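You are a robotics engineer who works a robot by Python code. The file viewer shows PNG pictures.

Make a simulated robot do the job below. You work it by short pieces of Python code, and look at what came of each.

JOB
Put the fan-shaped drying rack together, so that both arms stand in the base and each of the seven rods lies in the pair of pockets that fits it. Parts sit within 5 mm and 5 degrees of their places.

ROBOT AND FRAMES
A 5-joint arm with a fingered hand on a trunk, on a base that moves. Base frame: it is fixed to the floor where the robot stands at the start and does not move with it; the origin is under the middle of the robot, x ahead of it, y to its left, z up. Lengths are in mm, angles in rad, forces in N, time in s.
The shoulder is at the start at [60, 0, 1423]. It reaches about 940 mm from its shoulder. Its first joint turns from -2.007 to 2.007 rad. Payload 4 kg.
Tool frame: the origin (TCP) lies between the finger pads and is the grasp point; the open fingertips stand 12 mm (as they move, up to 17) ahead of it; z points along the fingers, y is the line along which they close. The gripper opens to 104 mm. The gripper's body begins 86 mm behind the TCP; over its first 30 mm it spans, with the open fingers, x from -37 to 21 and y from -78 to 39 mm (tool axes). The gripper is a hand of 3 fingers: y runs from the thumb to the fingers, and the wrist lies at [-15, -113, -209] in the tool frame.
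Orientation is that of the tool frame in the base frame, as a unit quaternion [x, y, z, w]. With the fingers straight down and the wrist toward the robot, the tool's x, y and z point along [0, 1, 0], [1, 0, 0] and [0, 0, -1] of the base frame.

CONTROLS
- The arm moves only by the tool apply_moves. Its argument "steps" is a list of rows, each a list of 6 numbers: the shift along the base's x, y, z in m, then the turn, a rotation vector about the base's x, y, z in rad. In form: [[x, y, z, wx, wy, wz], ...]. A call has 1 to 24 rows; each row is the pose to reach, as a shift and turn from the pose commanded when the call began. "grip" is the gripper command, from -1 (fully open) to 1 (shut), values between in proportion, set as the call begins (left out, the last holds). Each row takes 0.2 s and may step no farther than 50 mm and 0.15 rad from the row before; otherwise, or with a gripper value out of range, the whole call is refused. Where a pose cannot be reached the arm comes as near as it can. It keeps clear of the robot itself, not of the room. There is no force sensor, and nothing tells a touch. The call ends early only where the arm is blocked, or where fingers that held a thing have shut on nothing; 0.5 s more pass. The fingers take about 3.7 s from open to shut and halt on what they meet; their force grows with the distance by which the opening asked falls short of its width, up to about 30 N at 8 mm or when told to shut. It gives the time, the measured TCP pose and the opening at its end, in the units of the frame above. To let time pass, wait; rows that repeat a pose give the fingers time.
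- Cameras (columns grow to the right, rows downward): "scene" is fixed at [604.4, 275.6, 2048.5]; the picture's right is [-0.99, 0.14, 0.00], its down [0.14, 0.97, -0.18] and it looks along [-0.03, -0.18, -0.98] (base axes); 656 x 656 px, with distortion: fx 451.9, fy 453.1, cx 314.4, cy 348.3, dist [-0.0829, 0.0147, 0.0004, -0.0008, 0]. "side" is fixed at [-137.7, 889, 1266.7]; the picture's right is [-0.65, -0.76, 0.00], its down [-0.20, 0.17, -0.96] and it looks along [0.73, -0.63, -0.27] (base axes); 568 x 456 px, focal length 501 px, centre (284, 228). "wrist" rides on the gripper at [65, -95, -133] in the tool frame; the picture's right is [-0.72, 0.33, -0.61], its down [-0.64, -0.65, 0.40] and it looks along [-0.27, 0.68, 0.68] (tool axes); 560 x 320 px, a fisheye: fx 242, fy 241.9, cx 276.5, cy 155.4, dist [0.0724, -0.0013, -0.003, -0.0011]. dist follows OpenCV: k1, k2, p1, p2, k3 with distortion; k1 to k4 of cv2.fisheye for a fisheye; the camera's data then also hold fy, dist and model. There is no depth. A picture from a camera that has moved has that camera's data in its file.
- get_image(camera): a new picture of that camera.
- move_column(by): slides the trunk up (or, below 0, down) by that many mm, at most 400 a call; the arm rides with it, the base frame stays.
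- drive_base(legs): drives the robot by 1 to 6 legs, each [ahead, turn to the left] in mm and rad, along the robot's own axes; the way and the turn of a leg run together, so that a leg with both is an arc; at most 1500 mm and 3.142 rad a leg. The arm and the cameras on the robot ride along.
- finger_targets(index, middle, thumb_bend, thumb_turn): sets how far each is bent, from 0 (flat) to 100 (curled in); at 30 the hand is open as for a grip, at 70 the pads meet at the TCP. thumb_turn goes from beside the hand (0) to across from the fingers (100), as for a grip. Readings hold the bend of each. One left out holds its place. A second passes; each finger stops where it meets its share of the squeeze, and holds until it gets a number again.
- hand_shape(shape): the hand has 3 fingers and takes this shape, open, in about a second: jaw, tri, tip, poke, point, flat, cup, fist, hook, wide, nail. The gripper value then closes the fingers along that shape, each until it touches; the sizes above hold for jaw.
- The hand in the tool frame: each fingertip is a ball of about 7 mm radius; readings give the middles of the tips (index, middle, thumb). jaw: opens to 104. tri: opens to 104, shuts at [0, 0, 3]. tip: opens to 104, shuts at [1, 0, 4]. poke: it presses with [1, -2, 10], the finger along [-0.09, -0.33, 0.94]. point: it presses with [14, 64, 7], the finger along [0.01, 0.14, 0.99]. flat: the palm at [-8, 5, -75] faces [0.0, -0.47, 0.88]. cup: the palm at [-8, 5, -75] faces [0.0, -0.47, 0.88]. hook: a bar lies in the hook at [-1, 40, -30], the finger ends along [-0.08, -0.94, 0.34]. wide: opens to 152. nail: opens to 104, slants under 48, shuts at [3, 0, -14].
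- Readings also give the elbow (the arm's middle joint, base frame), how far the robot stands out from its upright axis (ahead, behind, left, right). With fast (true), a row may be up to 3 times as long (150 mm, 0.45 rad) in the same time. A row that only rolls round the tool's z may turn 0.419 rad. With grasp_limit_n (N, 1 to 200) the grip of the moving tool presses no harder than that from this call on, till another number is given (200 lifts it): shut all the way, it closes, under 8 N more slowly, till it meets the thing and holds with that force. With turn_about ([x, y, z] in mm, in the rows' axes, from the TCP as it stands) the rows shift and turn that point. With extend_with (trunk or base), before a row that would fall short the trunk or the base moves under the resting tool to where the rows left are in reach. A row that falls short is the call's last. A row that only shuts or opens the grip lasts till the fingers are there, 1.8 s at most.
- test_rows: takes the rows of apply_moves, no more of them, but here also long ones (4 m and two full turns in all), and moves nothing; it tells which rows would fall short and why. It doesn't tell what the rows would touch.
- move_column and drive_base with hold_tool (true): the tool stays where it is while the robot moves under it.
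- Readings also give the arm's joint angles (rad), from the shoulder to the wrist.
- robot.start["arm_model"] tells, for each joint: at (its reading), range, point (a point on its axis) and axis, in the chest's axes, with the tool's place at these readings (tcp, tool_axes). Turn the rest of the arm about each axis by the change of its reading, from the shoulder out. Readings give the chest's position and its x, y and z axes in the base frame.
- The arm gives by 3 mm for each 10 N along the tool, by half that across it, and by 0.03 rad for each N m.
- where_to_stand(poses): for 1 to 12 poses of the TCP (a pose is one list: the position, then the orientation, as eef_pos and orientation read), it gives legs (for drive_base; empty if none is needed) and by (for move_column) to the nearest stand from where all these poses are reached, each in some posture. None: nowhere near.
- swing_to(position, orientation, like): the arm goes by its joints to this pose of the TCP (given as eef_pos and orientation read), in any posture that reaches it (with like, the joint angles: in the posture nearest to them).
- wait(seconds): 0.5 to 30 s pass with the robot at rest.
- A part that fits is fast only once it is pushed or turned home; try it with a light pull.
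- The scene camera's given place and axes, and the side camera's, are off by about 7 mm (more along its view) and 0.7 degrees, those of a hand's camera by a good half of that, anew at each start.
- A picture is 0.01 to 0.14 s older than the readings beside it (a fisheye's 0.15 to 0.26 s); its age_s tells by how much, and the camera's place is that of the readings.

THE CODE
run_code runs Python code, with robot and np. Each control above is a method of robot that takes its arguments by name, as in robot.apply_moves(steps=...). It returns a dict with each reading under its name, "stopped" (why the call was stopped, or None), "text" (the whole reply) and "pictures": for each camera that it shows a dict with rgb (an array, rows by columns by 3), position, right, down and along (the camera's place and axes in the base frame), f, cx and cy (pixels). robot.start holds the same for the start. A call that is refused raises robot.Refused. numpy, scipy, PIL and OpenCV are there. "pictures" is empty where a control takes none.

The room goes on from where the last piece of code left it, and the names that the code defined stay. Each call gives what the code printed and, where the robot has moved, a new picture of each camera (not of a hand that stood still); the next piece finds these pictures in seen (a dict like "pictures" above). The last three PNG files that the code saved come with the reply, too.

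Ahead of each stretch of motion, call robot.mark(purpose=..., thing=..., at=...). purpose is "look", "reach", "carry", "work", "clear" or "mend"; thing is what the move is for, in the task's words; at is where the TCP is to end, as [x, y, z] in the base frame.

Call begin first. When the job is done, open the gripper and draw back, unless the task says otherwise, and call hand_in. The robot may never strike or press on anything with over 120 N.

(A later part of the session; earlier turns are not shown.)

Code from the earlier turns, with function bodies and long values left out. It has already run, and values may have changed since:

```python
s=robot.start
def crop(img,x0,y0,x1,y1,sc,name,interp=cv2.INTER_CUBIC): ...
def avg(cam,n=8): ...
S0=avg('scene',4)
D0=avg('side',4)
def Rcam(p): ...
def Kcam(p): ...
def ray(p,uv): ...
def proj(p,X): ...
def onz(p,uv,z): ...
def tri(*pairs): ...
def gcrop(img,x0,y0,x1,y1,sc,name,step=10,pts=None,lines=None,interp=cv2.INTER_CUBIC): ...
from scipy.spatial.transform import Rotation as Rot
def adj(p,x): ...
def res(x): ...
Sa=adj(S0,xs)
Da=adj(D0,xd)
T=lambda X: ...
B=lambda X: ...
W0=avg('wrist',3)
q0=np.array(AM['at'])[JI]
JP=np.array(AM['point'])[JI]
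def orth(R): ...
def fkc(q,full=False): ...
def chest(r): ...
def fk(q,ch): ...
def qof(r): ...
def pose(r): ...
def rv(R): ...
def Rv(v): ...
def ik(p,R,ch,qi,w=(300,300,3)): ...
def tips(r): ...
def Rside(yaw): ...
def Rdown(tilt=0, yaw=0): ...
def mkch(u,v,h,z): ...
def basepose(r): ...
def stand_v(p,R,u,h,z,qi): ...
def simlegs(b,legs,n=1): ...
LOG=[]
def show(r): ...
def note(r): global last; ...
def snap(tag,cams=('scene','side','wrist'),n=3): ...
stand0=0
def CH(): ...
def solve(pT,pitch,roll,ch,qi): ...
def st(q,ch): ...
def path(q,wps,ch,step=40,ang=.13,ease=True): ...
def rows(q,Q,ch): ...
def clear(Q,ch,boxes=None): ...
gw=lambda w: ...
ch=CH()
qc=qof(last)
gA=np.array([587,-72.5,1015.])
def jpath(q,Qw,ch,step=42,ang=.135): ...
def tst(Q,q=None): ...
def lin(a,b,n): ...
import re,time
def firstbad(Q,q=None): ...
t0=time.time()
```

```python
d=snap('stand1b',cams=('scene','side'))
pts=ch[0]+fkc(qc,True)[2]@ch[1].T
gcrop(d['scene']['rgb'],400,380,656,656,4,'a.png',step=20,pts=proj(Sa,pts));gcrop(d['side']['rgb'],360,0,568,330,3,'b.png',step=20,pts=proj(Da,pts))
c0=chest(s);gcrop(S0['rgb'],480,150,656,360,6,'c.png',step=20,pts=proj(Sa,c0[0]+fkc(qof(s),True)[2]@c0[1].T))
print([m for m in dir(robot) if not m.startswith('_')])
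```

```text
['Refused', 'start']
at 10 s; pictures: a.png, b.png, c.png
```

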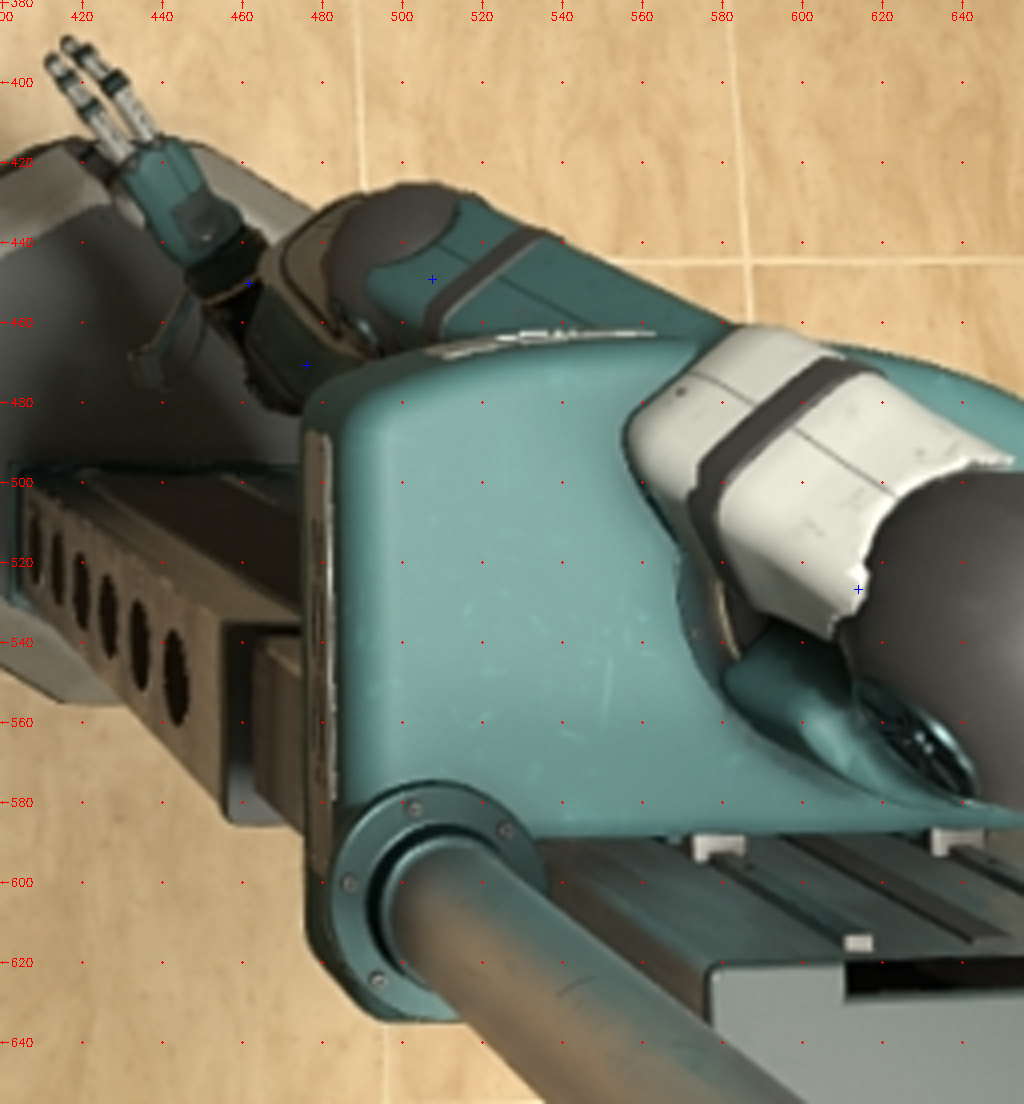

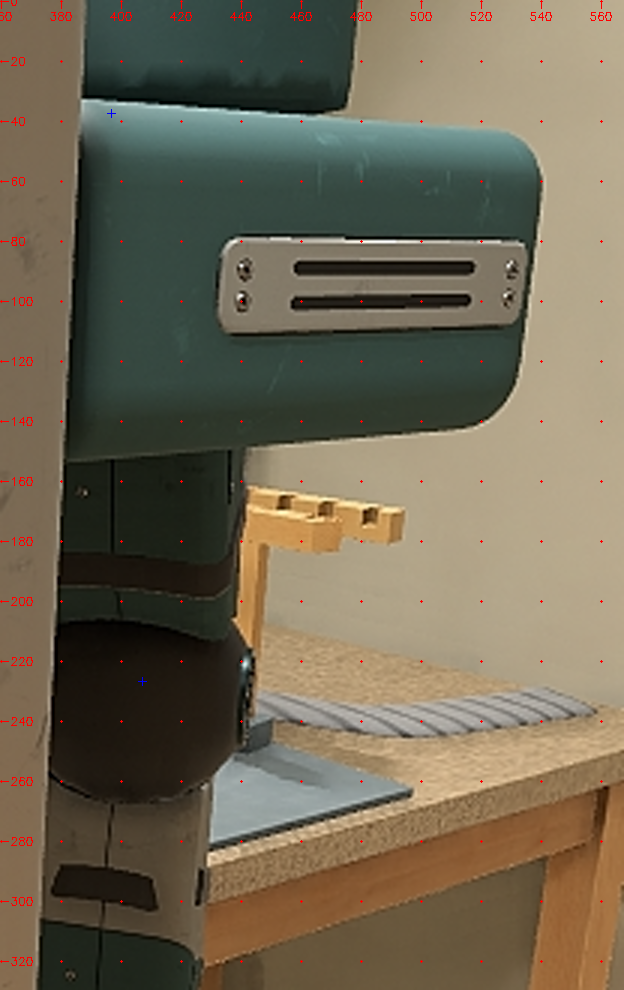

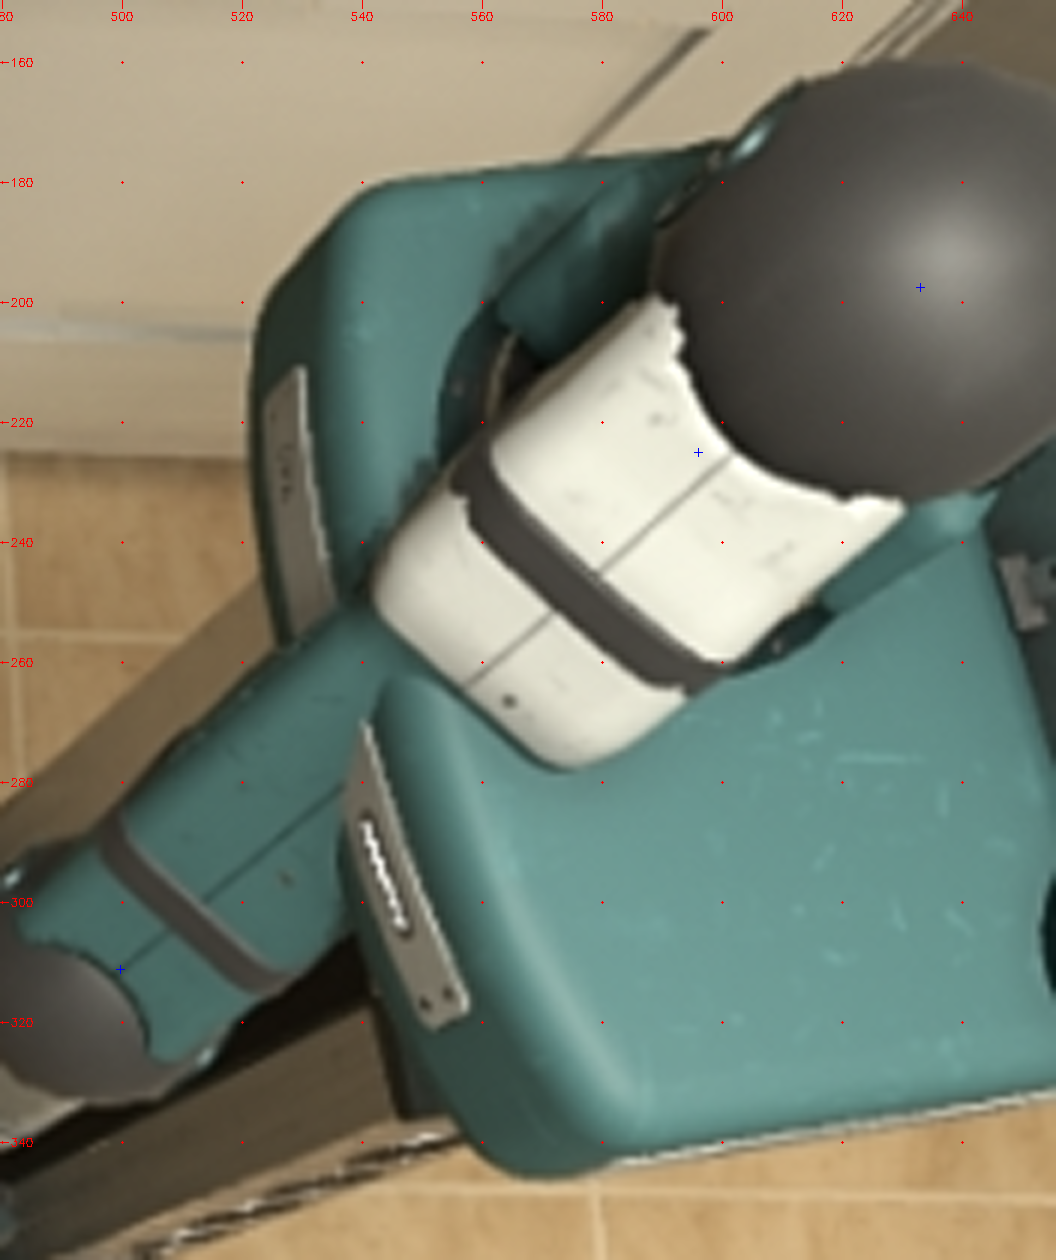

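```python
qt=np.array([-.38,1.75,1.68,-1.78,1.0]);pt,Rt=fk(qt,ch);print(T(pt),clear(lin(qc,qt,20),ch),tst([qt]))
full=lambda q:[float(x) for x in (q[0],q[1],0,q[2],0,q[3],q[4])]
robot.mark(purpose='reach',thing='first arm',at=B(gA).tolist())
try:
    r=note(robot.swing_to(position=pt.tolist(),orientation=Rot.from_matrix(Rt).as_quat().tolist(),like=full(qt)));print(r['text'])
except robot.Refused as e: print('refused',e)
```

```text
[280.59  72.57 939.29] {'table': 91, 'heads': 208, 'shelf': 616, 'shelf2': 714} would fall short: row 1 (row 1: the arm would meet the robot's body; short by 295.0 mm and 0.925 rad; another posture of the arm reaches the last pose; with extend_with the robot looks for a place from which the rows are in reach)
refused it found no way there; nothing moved
at 10 s; pictures: scene, wrist, side
```

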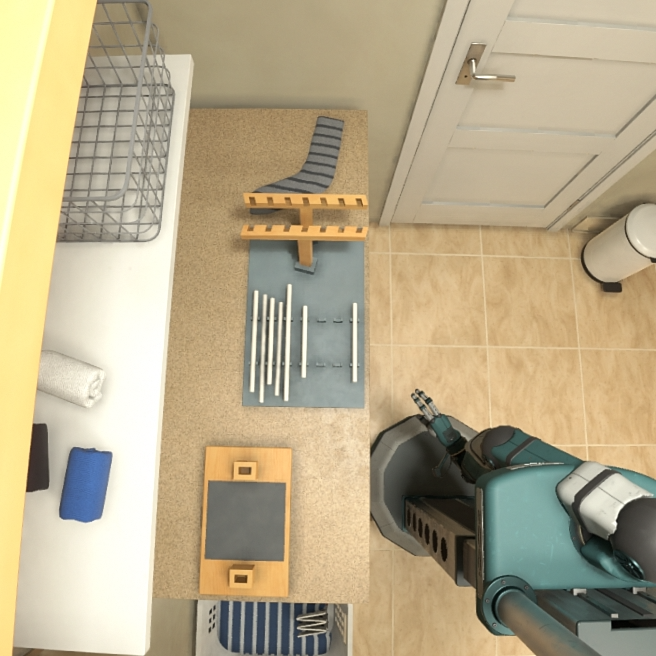

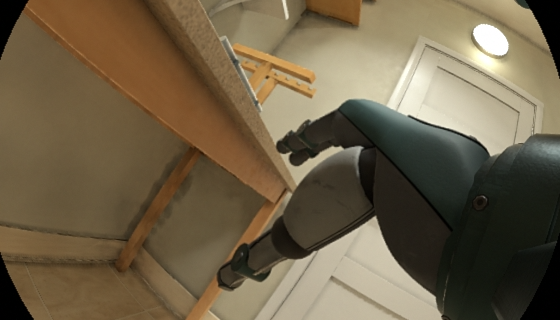

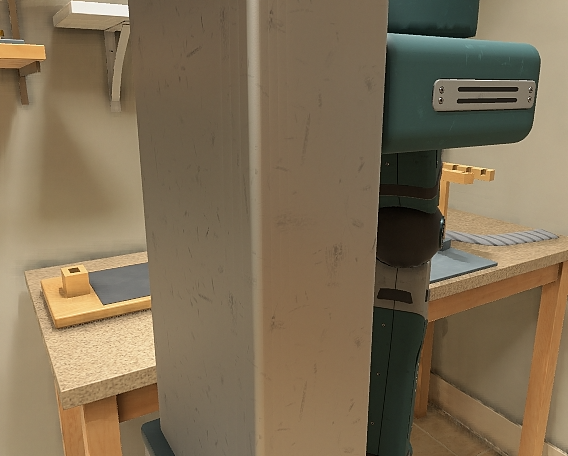

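```python
MAP={}
def cell(j1,j2,j3=.9,j4=-1.6):
    k=(round(j1,3),round(j2,3),j3,j4)
    if k not in MAP: MAP[k]=tst([np.array([j1,j2,j3,j4,.09])])
    t=MAP[k]
    return 'O' if 'every row' in t else 'o' if 'another posture' in t else '#'
t0=time.time()
J1s=np.arange(-1.9,.01,.1)
print('     '+' '.join('%d'%(round(-a*10)%10) for a in J1s))
for j2 in np.arange(2.7,1.69,-.1):
    print('%.2f'%j2,' '.join(cell(a,j2) for a in J1s))
    if time.time()-t0>100: break
print(time.time()-t0)
```

```text
9 8 7 6 5 4 3 2 1 0 9 8 7 6 5 4 3 2 1 0
2.70 # # # # # # # # # # # # # # # # # # # #
2.60 # # # # o o o O O O O O O O O # # # # #
2.50 # # o o o o o o o O O # # # # # # # # #
2.40 o o o o o o o o o # # # # # # # # # # #
2.30 o # # # # # o o # # # # # # # # # # # #
2.20 # # # # # # # # # # # # # # # # # # o o
2.10 # o o # # o # # # # # # # o o o o o o o
2.00 # # # # # # # # # # # o o o o o o o o o
1.90 # # # # # # # # # o o o o o o o o o o o
1.80 # o o o o o o o o o o o o o o o o o o o
1.70 # o o o o o o o o o o o o o o o o o o o
49.01933002471924
at 10 s; pictures: scene, wrist, side
```

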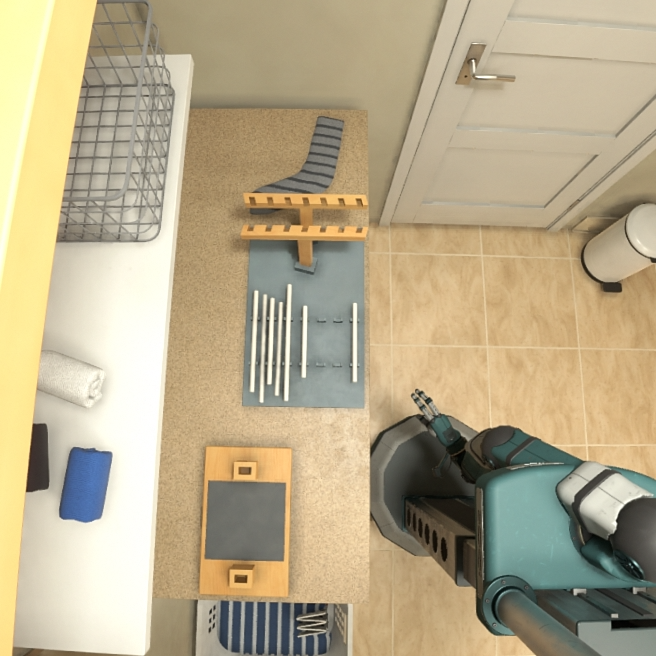

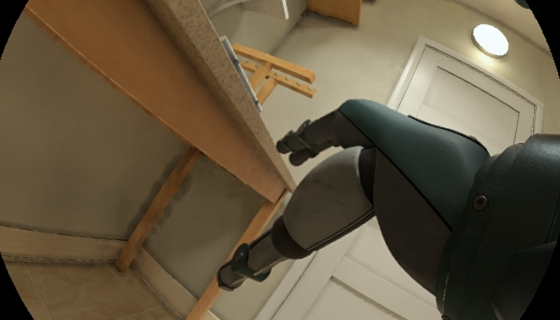

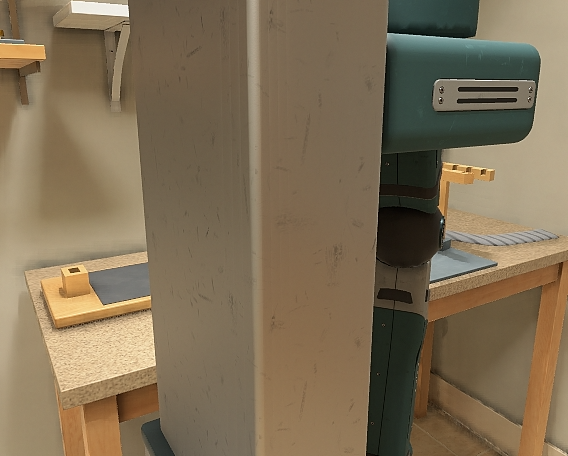

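```python
t0=time.time()
J1s=np.arange(-1.35,-.99,.025)
print('     ',J1s)
for j2 in np.arange(2.35,1.84,-.04):
    print('%.2f'%j2,' '.join(cell(a,j2,1.2) for a in J1s))
    if time.time()-t0>100: break
print(time.time()-t0)
```

```text
[-1.35 -1.33 -1.3  -1.28 -1.25 -1.23 -1.2  -1.18 -1.15 -1.13 -1.1  -1.08 -1.05 -1.03 -1.  ]
2.35 o o o o o o o o o # # # # # #
2.31 o o o o o o o # # # # # # # #
2.27 # # # # # # # # # # # # # # #
2.23 # # # # # # # # # # # # # # #
2.19 # # # # # # # # # # # # # # #
2.15 # # # # # # # # # # # # # # #
2.11 # # # # # # # # # # # # # # #
2.07 # # # # # # # # # # # # # # #
2.03 # # # # # # # # # # # # # # #
1.99 # # # # # # # # # # # # # # #
1.95 # # # # # # # # # # # # # # #
1.91 # # # # # # # # # # # # # # #
1.87 o o o o # # # # # # # # # o o
37.48336410522461
at 10 s; pictures: scene, wrist, side
```

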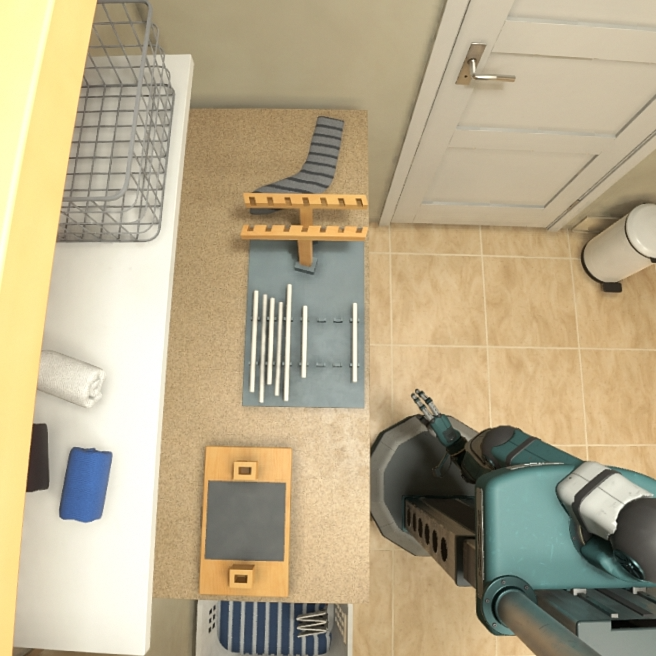

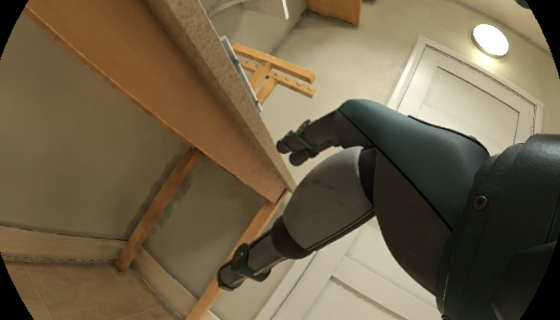

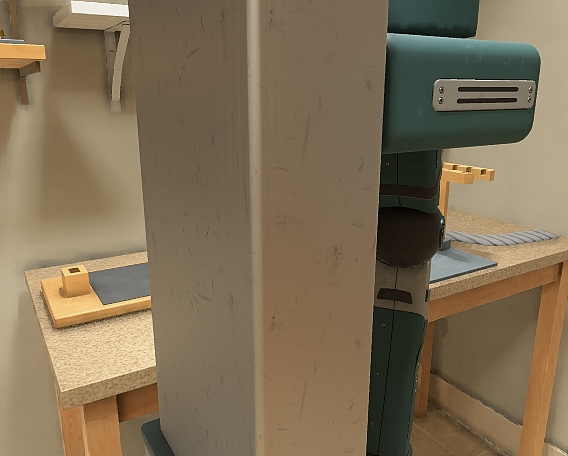

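```python
def bound(q,dq,n=24):
    QQ=[q+np.array(dq)*(i+1) for i in range(n)];k,_=firstbad(QQ,q);return None if k is None else round(QQ[k-1][1],4)
print('before',bound(qc,[0,-.003,.003,0,0]),bound(qc,[0,.002,0,.001,0]))
q1=qc+[0,-.026,.03,.004,.01];print(tst([q1]))
if 'every row' in tst([q1]):
    r=note(robot.apply_moves(steps=rows(qc,[q1],ch)));print(r['text']);print(q1.round(4).tolist())
    qc=qof(r)
    print('after',bound(qc,[0,-.003,.003,0,0]),bound(qc,[0,.003,0,.001,0]))
```

```text
before 2.557 2.615
every row is in reach
t 10.3 stopped None tcpT [259.08 294.   742.9 ] fk-d [-0.36 -1.24 -0.46] [ 0.01 -0.    0.04] w 103.8 q [-0.65  2.57  0.94 -2.    0.1 ] base [ 68.18 581.81 -90.78] 1411.4
time: 10.3
eef_pos: [303.4, 248.0, 742.9]
orientation: [0.86, 0.185, 0.154, 0.45]
width: 103.8
shape: jaw
bend: [30.0, 30.0, 30.0, 97.0]
fingertips: [[5.2, 58.2, 3.2], [-11.8, 59.2, 3.3], [0.3, -59.8, 2.0]]
joint angles: [-0.648, 2.569, 0.0, 0.937, 0.0, -1.998, 0.099]
elbow: [221.5, 371.2, 1105.0]
joints allow a turn about the tool's z of: [0.0, 0.0]
trunk travel left (down, up): [-925.0, 65.0]
robot x, y, heading: [162.7, 566.0, -1.746]
stands out: [336.0, 286.0, 326.0, 326.0]
chest position: [161.8, 563.0, 1411.4]
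chest axes: [[-0.1758, -0.9844, -0.0001], [0.9844, -0.1758, -0.0002], [0.0002, -0.0001, 1.0]]
[-0.648, 2.573, 0.934, -1.998, 0.104]
after 2.551 2.59
at 10 s; pictures: scene, wrist, side
```

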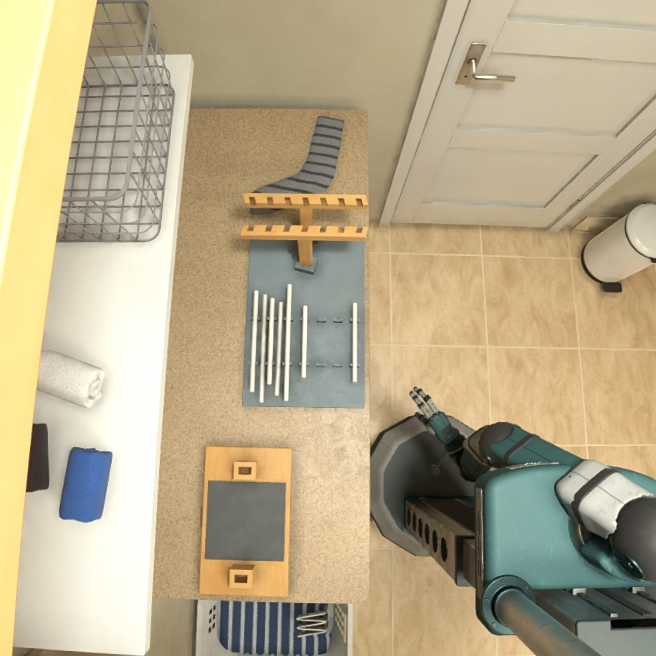

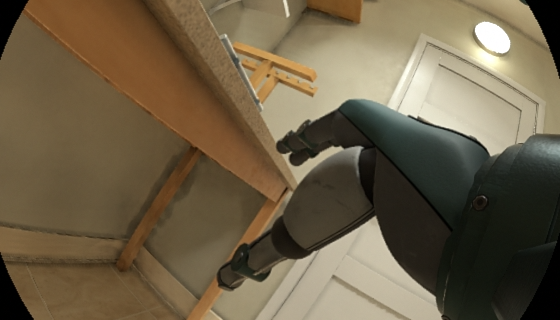

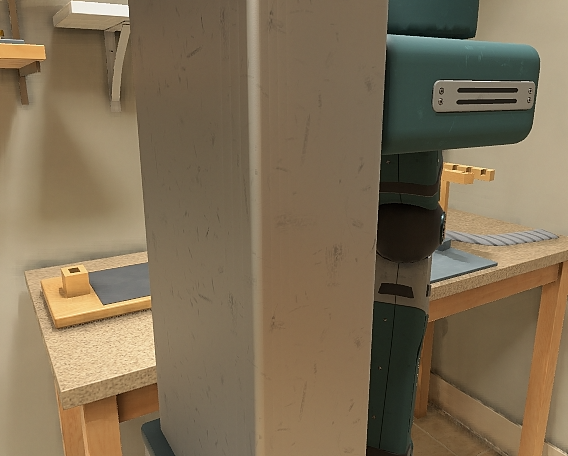

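```python
MAP={}
def bis(j1,ok,bad,j3=.9,n=7):
    for i in range(n):
        m=(ok+bad)/2
        if cell(j1,m,j3)=='#': bad=m
        else: ok=m
    return (ok+bad)/2
e=JP[2]-JP[1];PH0=q0[1]+np.arctan2(np.hypot(e[0],e[1]),-e[2]);print(PH0)
for j1 in (-.65,-.75,-.85,-.95,-1.05,-1.15,-1.3,-1.57,-1.9):
    j=bis(j1,2.57 if j1>-1.5 else 2.42,2.24);ph=PH0-j;print('in ',j1,round(j,3),np.round([np.sin(ph)*np.cos(j1),-np.sin(ph)*np.sin(j1),np.cos(ph)],3)*100,round(np.tan(ph)*np.cos(j1),3))
for j1 in (0,-.2,-.4,-.65,-.85,-1.05,-1.15,-1.3,-1.57):
    j=bis(j1,1.7,2.36 if j1>-1 else 2.0);ph=PH0-j;print('out',j1,round(j,3),np.round([np.sin(ph)*np.cos(j1),-np.sin(ph)*np.sin(j1),np.cos(ph)],3)*100,round(np.tan(ph)*np.cos(j1),3))
for j3 in (.4,1.6): print(j3,bis(-.85,2.57,2.24,j3),bis(-.4,1.7,2.36,j3))
```

```text
3.03205159783198
in  -0.65 2.561 [36.1 27.5 89.1] 0.405
in  -0.75 2.533 [35.  32.6 87.8] 0.399
in  -0.85 2.499 [33.5 38.2 86.1] 0.389
in  -0.95 2.455 [31.7 44.4 83.8] 0.378
in  -1.05 2.404 [29.2 51.  80.9] 0.362
in  -1.15 2.337 [26.2 58.5 76.8] 0.341
in  -1.3 2.303 [17.8 64.2 74.6] 0.239
in  -1.57 2.322 [ 0.1 65.2 75.9] 0.001
in  -1.9 2.293 [-21.8  63.8  73.9] -0.295
out 0 2.203 [73.7 -0.  67.5] 1.092
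out -0.2 2.192 [73.  14.8 66.8] 1.093
out -0.4 2.156 [70.7 29.9 64. ] 1.105
out -0.65 2.079 [64.9 49.3 57.9] 1.12
out -0.85 1.986 [57.1 65.  50.1] 1.14
out -1.05 1.863 [45.8 79.8 39.1] 1.172
out -1.15 1.849 [37.8 84.5 37.8] 1.001
out -1.3 1.87 [24.5 88.4 39.7] 0.618
out -1.57 1.884 [ 0.1 91.2 41. ] 0.002
0.4 2.5068359375 2.1717968749999996
1.6 2.5687109374999997 2.1563281249999995
at 10 s; pictures: scene, wrist, side
```

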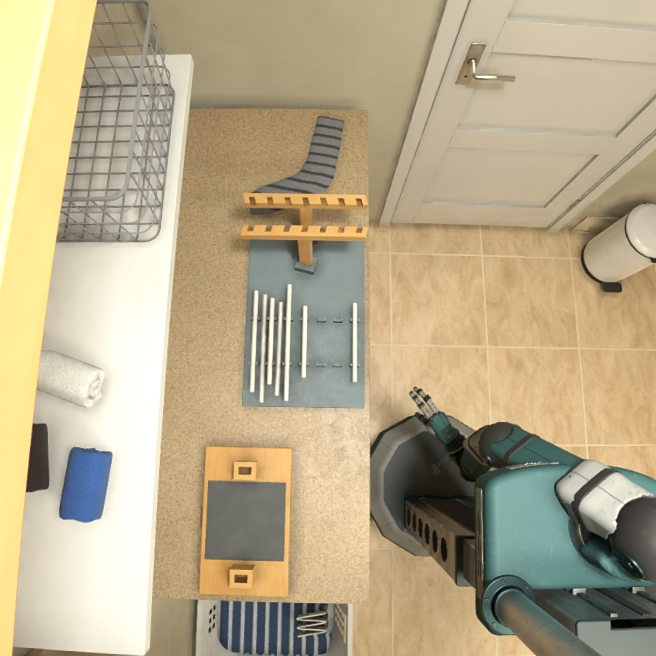

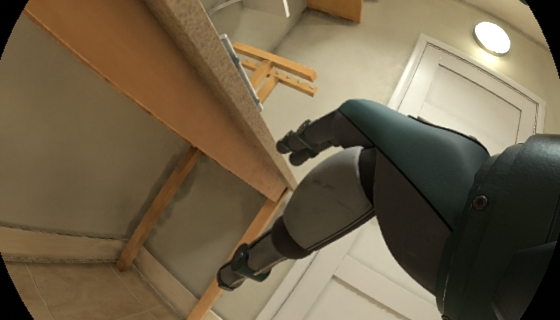

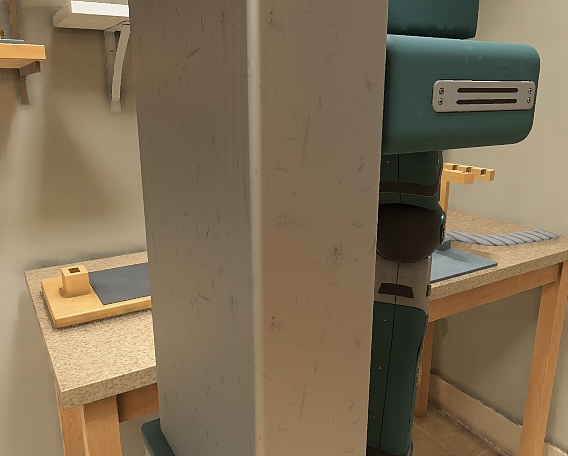

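```python
qcmd=qc.copy()
def jog(d):
    global qcmd
    q1=qcmd+np.array([0,-d,1.2*d,.1*d,.6*d])
    t=tst([q1],qcmd)
    if 'every row' not in t: print('not accepted:',t[:120]);return False
    r=robot.apply_moves(steps=rows(qcmd,[q1],ch));qcmd=q1
    global last; last=r; LOG.append({k:v for k,v in r.items() if k!='pictures'})
    lag=qof(r)-qcmd;print(r['time'],r['stopped'],qof(r).tolist(),'lag',np.round(lag*1000))
    return not r['stopped'] and abs(lag[1])<.004
robot.mark(purpose='mend',thing='arm folded into the chest at the start',at=pt.tolist())
for i in range(3):
    if not jog(.005): break
    print('   bound',bound(qcmd,[0,-.002,.002,0,0]))
```

```text
11.0 None [-0.646, 2.566, 0.941, -1.998, 0.106] lag [ 2.  2. -2. -0.  4.]
   bound 2.552
11.3 None [-0.646, 2.562, 0.948, -2.002, 0.106] lag [ 2.  3. -1. -5.  1.]
   bound 2.549
11.6 None [-0.648, 2.562, 0.948, -2.002, 0.106] lag [ 0.  8. -7. -5. -2.]
at 12 s; pictures: scene, wrist, side
```

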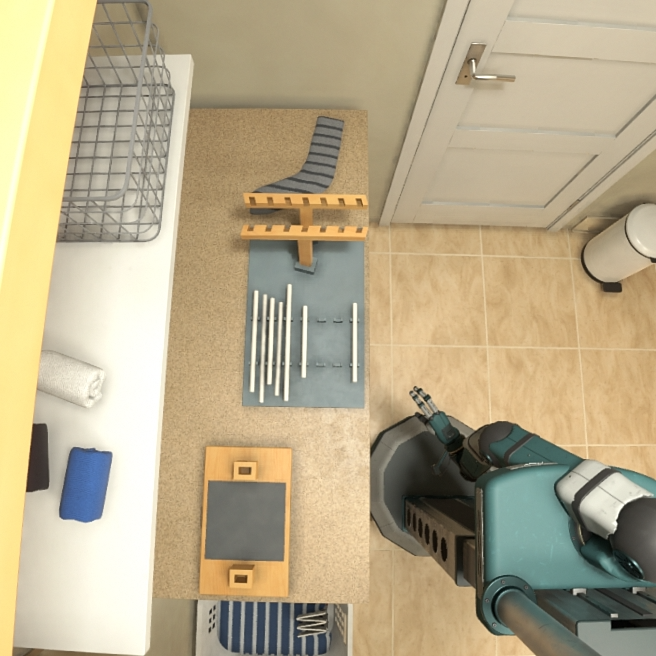

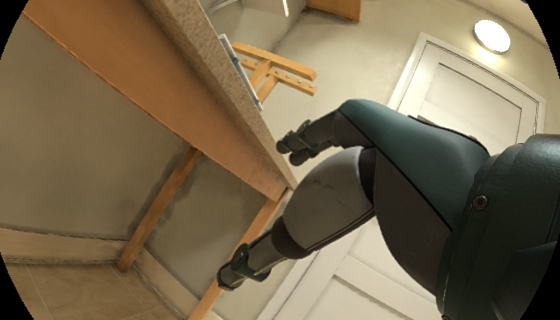

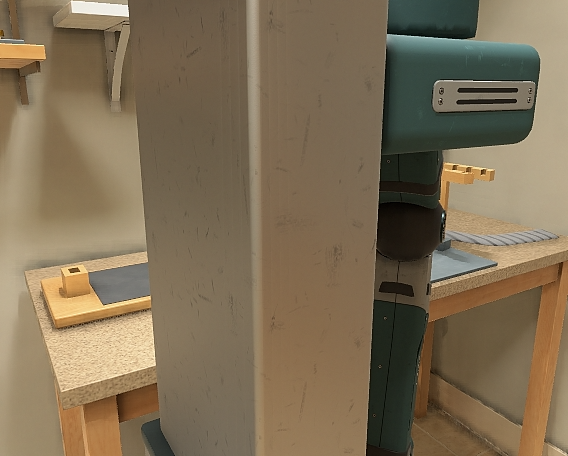

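```python
qc=qcmd.copy();MAP={}
print(tst([qc]),bound(qc,[0,-.001,.001,0,0]))
t0=time.time()
J1s=np.arange(-1.95,-1.29,.05)
print('     ',J1s)
for j2 in np.arange(2.33,1.84,-.03):
    print('%.2f'%j2,' '.join(cell(a,j2,.9) for a in J1s))
    if time.time()-t0>100: break
print(time.time()-t0)
```

```text
every row is in reach 2.546
      [-1.95 -1.9  -1.85 -1.8  -1.75 -1.7  -1.65 -1.6  -1.55 -1.5  -1.45 -1.4  -1.35 -1.3 ]
2.33 o o o o o o o o o o o o o o
2.30 o o o # # # # # # # # # # o
2.27 # # # # # # # # # # # # # #
2.24 # # # # # # # # # # # # # #
2.21 # # # # # # # # # # # # # #
2.18 # # # # # # # # # # # # # #
2.15 # # # # # # # # # # # # # #
2.12 # # # # # # # # # # # # # #
2.09 # # # # o # # # # # # o # #
2.06 # # # # # # # # # # # # # #
2.03 # # # # # # # # # # # # # #
2.00 # # # # # # # # # # # # # #
1.97 # # # # # # # # # # # # # #
1.94 # # # # # # # # # # # # # #
1.91 # # # # # # # # # # # # # #
1.88 # # # # # # # # # # # # # #
1.85 # # o o o o o o o o o o o o
54.53768801689148
at 12 s; pictures: scene, wrist, side
```

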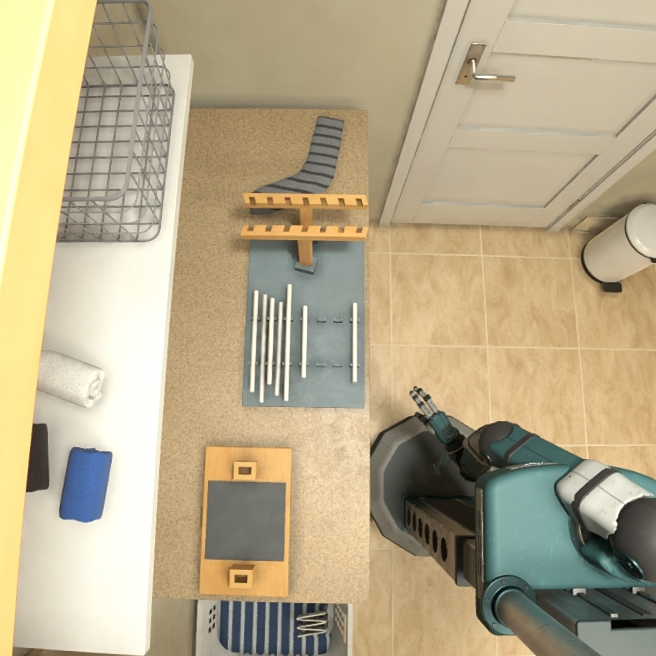

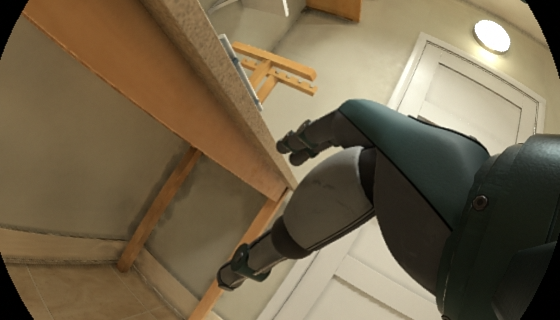

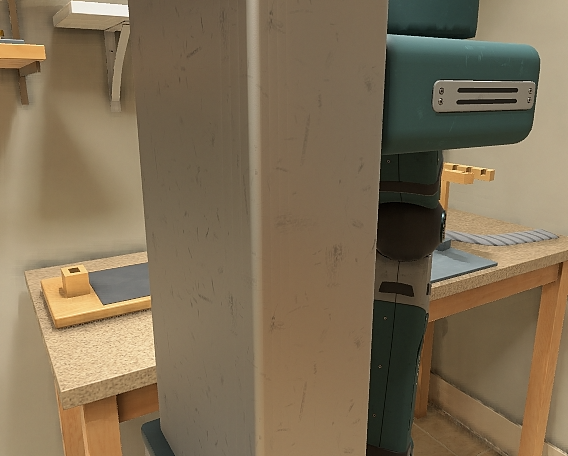

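```python
a=qc.copy();a[0]=-1.25;a[1]=2.55;b=a.copy();b[1]=2.33;b[2]=.7;b[3]=-1.6;c=b.copy();c[1]=2.61
QQ=lin(qc,a,6)+lin(a,b,4)+lin(b,c,14);n,t=firstbad(QQ);print(n,None if n is None else QQ[n-1],t)
for j3 in (.5,.4,.3,.25,.2,.1):
    c=b.copy();c[2]=j3;QQ=lin(qc,a,6)+lin(a,b,4)+lin(b,c,14);n,t=firstbad(QQ);print(j3,n,None if n is None else QQ[n-1],t)
def P7(p,R): return [*map(float,p),*map(float,Rot.from_matrix(R).as_quat())]
print(robot.where_to_stand(poses=[P7(B(gA),Rside(-14))])['text'])
print(robot.where_to_stand(poses=[P7(B([455,142,885]),Rdown())])['text'])
```

```text
23 [-1.25  2.59  0.7  -1.6   0.11] the arm would meet the robot's body
0.5 None None every row is in reach
0.4 None None every row is in reach
0.3 None None every row is in reach
0.25 None None every row is in reach
0.2 None None every row is in reach
0.1 None None every row is in reach
legs: []
by: -400.0
legs: None
by: None
at 12 s; pictures: scene, wrist, side
```

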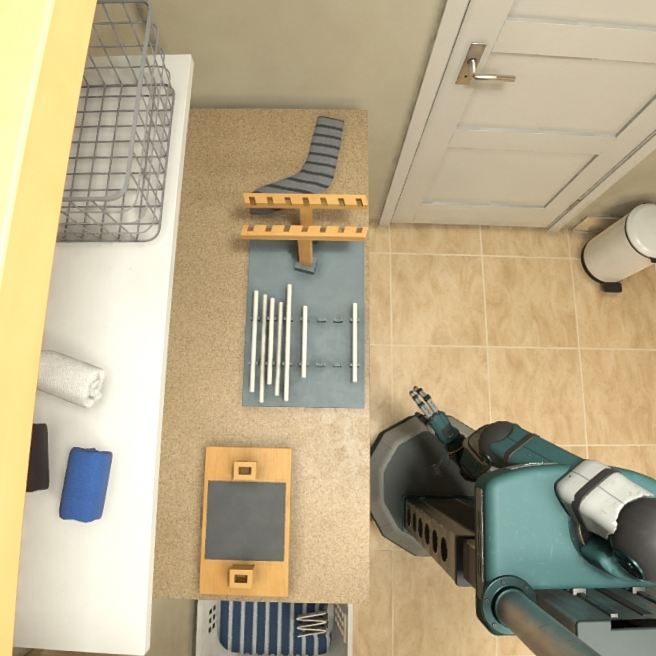

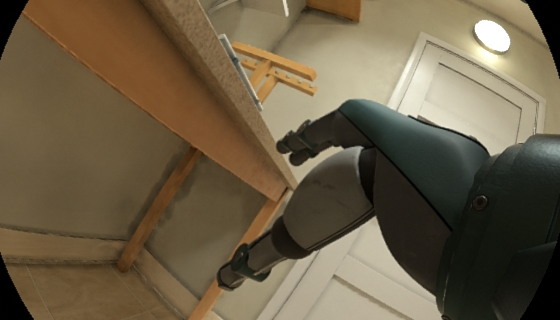

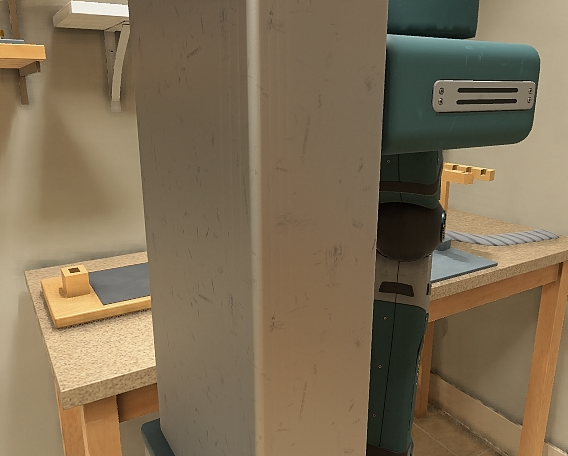

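```python
r=note(robot.wait(seconds=.5));print(qof(r).tolist(),qcmd.round(4).tolist())
for d in (-.1,-.05,-.03,-.02,-.015,.02,.03,.05,.1):
    q=qcmd+[0,d,0,0,0];print(d,round(np.linalg.norm(fk(q,ch)[0]-fk(qcmd,ch)[0]),1),tst([q],qcmd)[:110])
```

```text
t 12.1 stopped None tcpT [259.22 292.5  743.4 ] fk-d [ 0.11 -0.16  0.66] [-0.06 -0.02  0.11] w 103.8 q [-0.65  2.56  0.95 -2.    0.11] base [ 68.07 581.89 -90.77] 1411.4
[-0.648, 2.562, 0.948, -2.002, 0.106] [-0.648, 2.554, 0.955, -1.9965, 0.108]
-0.1 73.2 would fall short: row 1 (row 1: the arm would meet the robot's body; short by 73.0 mm and 0.105 rad; no clear 
-0.05 36.6 would fall short: row 1 (row 1: the arm would meet the robot's body; short by 37.0 mm and 0.052 rad; no clear 
-0.03 22.0 would fall short: row 1 (row 1: the arm would meet the robot's body; short by 22.0 mm and 0.035 rad; no clear 
-0.02 14.6 would fall short: row 1 (row 1: the arm would meet the robot's body; short by 15.0 mm and 0.017 rad; no clear 
-0.015 11.0 would fall short: row 1 (row 1: the arm would meet the robot's body; short by 11.0 mm and 0.017 rad; no clear 
0.02 14.6 every row is in reach
0.03 22.0 would fall short: row 1 (row 1: the arm would meet the robot's body; short by 10.0 mm and 0.017 rad; no clear 
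0.05 36.6 would fall short: row 1 (row 1: the arm would meet the robot's body; short by 23.0 mm and 0.035 rad; no clear 
0.1 73.2 would fall short: row 1 (row 1: the arm would meet the robot's body; short by 59.0 mm and 0.087 rad; no clear
at 12 s; pictures: scene, wrist, side
```

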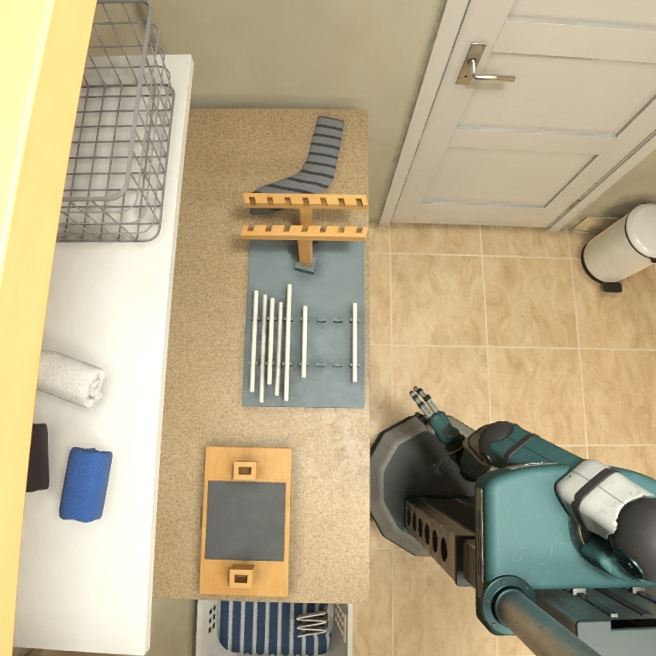

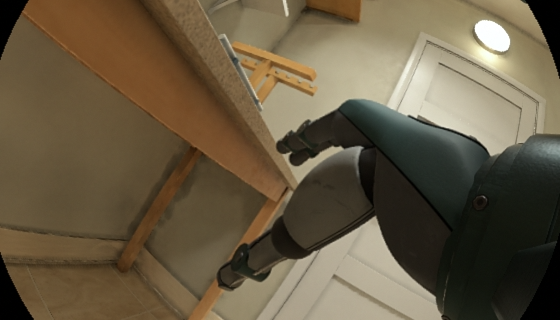

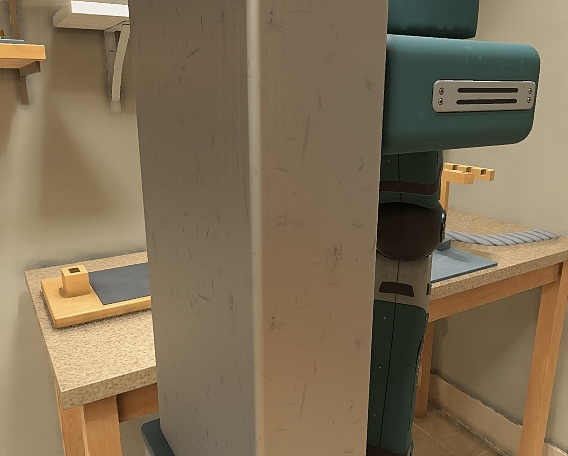

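```python
gcrop(D0['rgb'],30,360,190,456,6,'a.png');gcrop(S0['rgb'],180,585,380,656,6,'b.png')
c0=chest(s)
circ=lambda rx,ry,z:proj(Sa,[[rx*np.cos(a),ry*np.sin(a),z] for a in np.linspace(0,2*np.pi,60)])
gcrop(S0['rgb'],365,265,525,425,6,'c.png',step=20,lines=[circ(300,300,100),circ(300,300,250)])
```

```text
at 12 s; pictures: a.png, b.png, c.png
```

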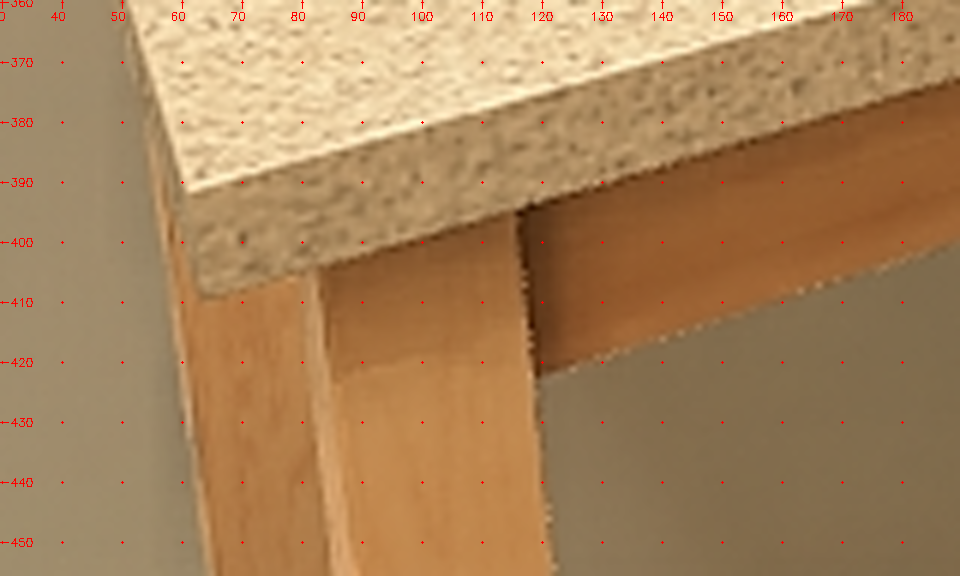

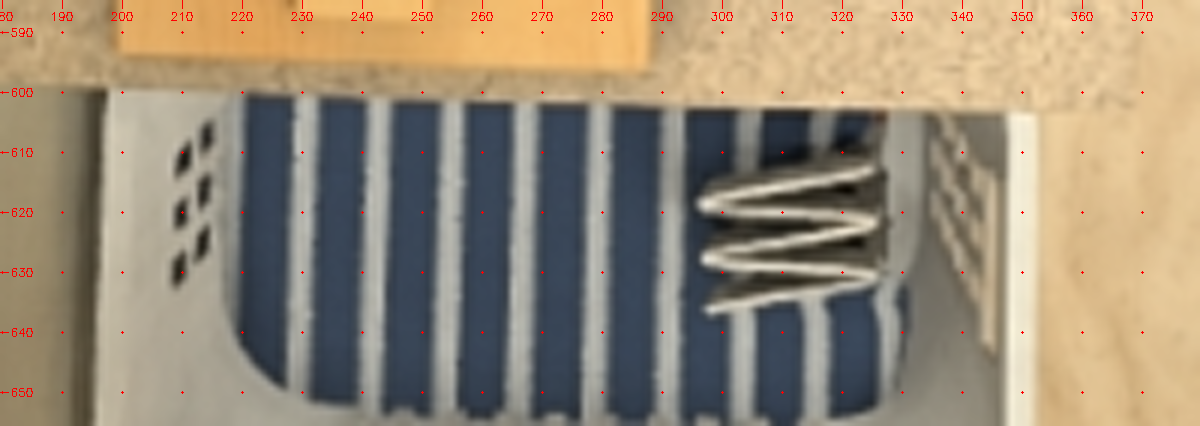

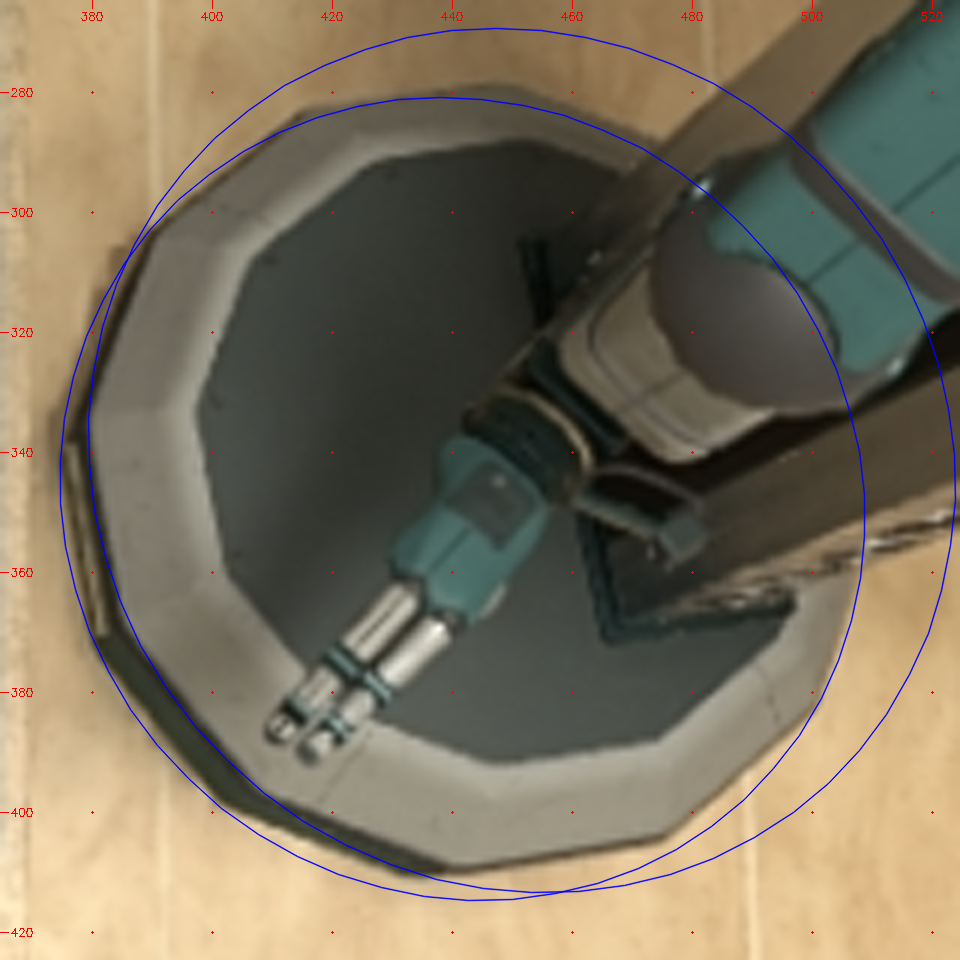

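```python
def onu(p,uv,u):
    d=T(ray(p,uv));o=T(p['position']);return o+d*((u-o[0])/d[:,0])[:,None]
def onv(p,uv,v):
    d=T(ray(p,uv));o=T(p['position']);return o+d*((v-o[1])/d[:,1])[:,None]
print('corner',T(onz(Da,[(60.5,391.5)],858)),onu(Da,[(63,409.5)],411))
for u in (425,430,435): print(u,onu(Da,[(85,430),(120,430)],u))
print('leg wrist',onu(W0,[(160,96),(100,186),(37,311)],430),onu(W0,[(170,100),(113,198),(58,308)],430))
for z in (250,300,350,400): print(z,T(onz(Sa,[(352.5,605),(352.5,650),(197,605)],z)).tolist(),T(onz(W0,[(32,180),(35,205),(45,222),(151,240)],z)))
print(T(onz(W0,[(23,182),(24,210),(26,250),(37,266),(43,290)],0)))
print('column',[(c0[1].T@(x-c0[0])).round() for x in onz(Sa,[(466,372),(452,304),(497,366)],200)])
```

```text
corner [[409.53 799.77 858.  ]] [[411.   799.64 827.8 ]]
425 [[425.   772.75 773.67]
 [425.   722.7  753.59]]
430 [[430.   772.19 770.18]
 [430.   721.78 749.95]]
435 [[435.   771.62 766.69]
 [435.   720.86 746.32]]
leg wrist [[430.   758.48 821.16]
 [430.   755.76 530.84]
 [430.   778.07  20.81]] [[430.   705.48 823.84]
 [430.   672.15 544.81]
 [430.   670.35 164.24]]
250 [[401.4910288198977, 1022.4222230930086, 250.0], [399.4365384873967, 1184.9797401678586, 250.0], [987.4426634982592, 1037.2809021254368, 250.0]] [[ 405.51 1258.3   250.  ]
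 [ 399.92 1062.91  250.  ]
 [ 426.79  969.82  250.  ]
 [ 990.24 1023.29  250.  ]]
300 [[405.7249877842354, 1004.3237587460915, 300.0], [403.7276539766971, 1162.3588779125232, 300.0], [975.3752757467543, 1018.769064960164, 300.0]] [[ 373.57 1148.34  300.  ]
 [ 368.53  972.51  300.  ]
 [ 392.71  888.73  300.  ]
 [ 899.8   936.85  300.  ]]
350 [[409.95894674857317, 986.2252943991742, 350.0], [408.0187694659977, 1139.738015657188, 350.0], [963.3078879952496, 1000.2572277948914, 350.0]] [[ 341.62 1038.39  350.  ]
 [ 337.15  882.1   350.  ]
 [ 358.64  807.64  350.  ]
 [ 809.35  850.41  350.  ]]
400 [[414.19290571291106, 968.1268300522573, 400.0], [412.3098849552981, 1117.1171534018529, 400.0], [951.2405002437447, 981.7453906296187, 400.0]] [[309.68 928.44 400.  ]
 [305.76 791.7  400.  ]
 [324.56 726.54 400.  ]
 [718.91 763.96 400.  ]]
[[ 496.51 1731.81    0.  ]
 [ 482.51 1427.87    0.  ]
 [ 458.22 1116.31   -0.  ]
 [ 493.35 1028.45    0.  ]
 [ 489.84  898.29    0.  ]]
column [array([  -46.,   137., -1223.]), array([  -46.,  -157., -1223.]), array([ -182.,   132., -1223.])]
at 12 s; pictures: none, as the robot has not moved
```

```python
def mv(Q,grip=None,test=True,**kw):
    global qcmd
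    ch=CH();rw=rows(qcmd,Q,ch)
    if test:
        t=robot.test_rows(steps=rw)['text'].split('\n')[0]
        assert 'every row' in t,t
    if grip is not None: kw['grip']=grip
    r=note(robot.apply_moves(steps=rw,**kw));qcmd=np.array(Q[-1]);print('   lag',np.round((qof(r)-qcmd)*1000),r['bend'],r['fingertips'])
    if r['stopped']: qcmd=qof(r)
    return r
def drive(legs,**kw):
    global stand0
    b=basepose(last);e=simlegs(b,legs)[-1]
    stand0=len(LOG);r=note(robot.drive_base(legs=[[float(a),float(t)] for a,t in legs],**kw));print('   expected',e,'err',np.array(basepose(r))-e);return r
robot.mark(purpose='reach',thing='first arm',at=B([587,-72.5,955]).tolist())
a=qcmd+[-.22,-.004,-.02,.05,0]
r=mv(lin(qcmd,a,3))
b=basepose(r);tgt=np.array([46,469.]);d=tgt-b[:2];h1=np.degrees(np.arctan2(d[1],d[0]))
t1=np.radians(2*(h1-b[2]));legs=[[np.linalg.norm(d)/np.sinc(t1/2/np.pi),t1],[0,np.radians(-155-b[2])-t1]];print(legs)
if not r['stopped']: r=drive(legs)
```

```text
t 13.2 stopped None tcpT [310.23 333.53 735.7 ] fk-d [ 0.55  0.38 -0.04] [ 0.09  0.2  -0.08] w 103.8 q [-0.87  2.56  0.92 -1.95  0.11] base [ 68.07 581.89 -90.77] 1411.4
   lag [  2.  12. -13.  -3.   2.] [30.0, 30.0, 30.0, 97.0] [[5.2, 58.2, 3.2], [-11.8, 59.2, 3.3], [0.3, -59.8, 2.0]]
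[[np.float64(115.64688343305926), np.float64(-0.3592200755682159)], [0, np.float64(-0.7618077538616567)]]
t 16.8 stopped None tcpT [-69.77 141.85 735.3 ] fk-d [-0.69 -0.57  0.7 ] [-0.09  0.04 -0.01] w 103.8 q [-0.87  2.56  0.92 -1.95  0.11] base [  45.7   469.06 -154.72] 1411.4
   expected [  46.  469. -155.] err [-0.3   0.06  0.28]
at 17 s; pictures: scene, wrist, side
```

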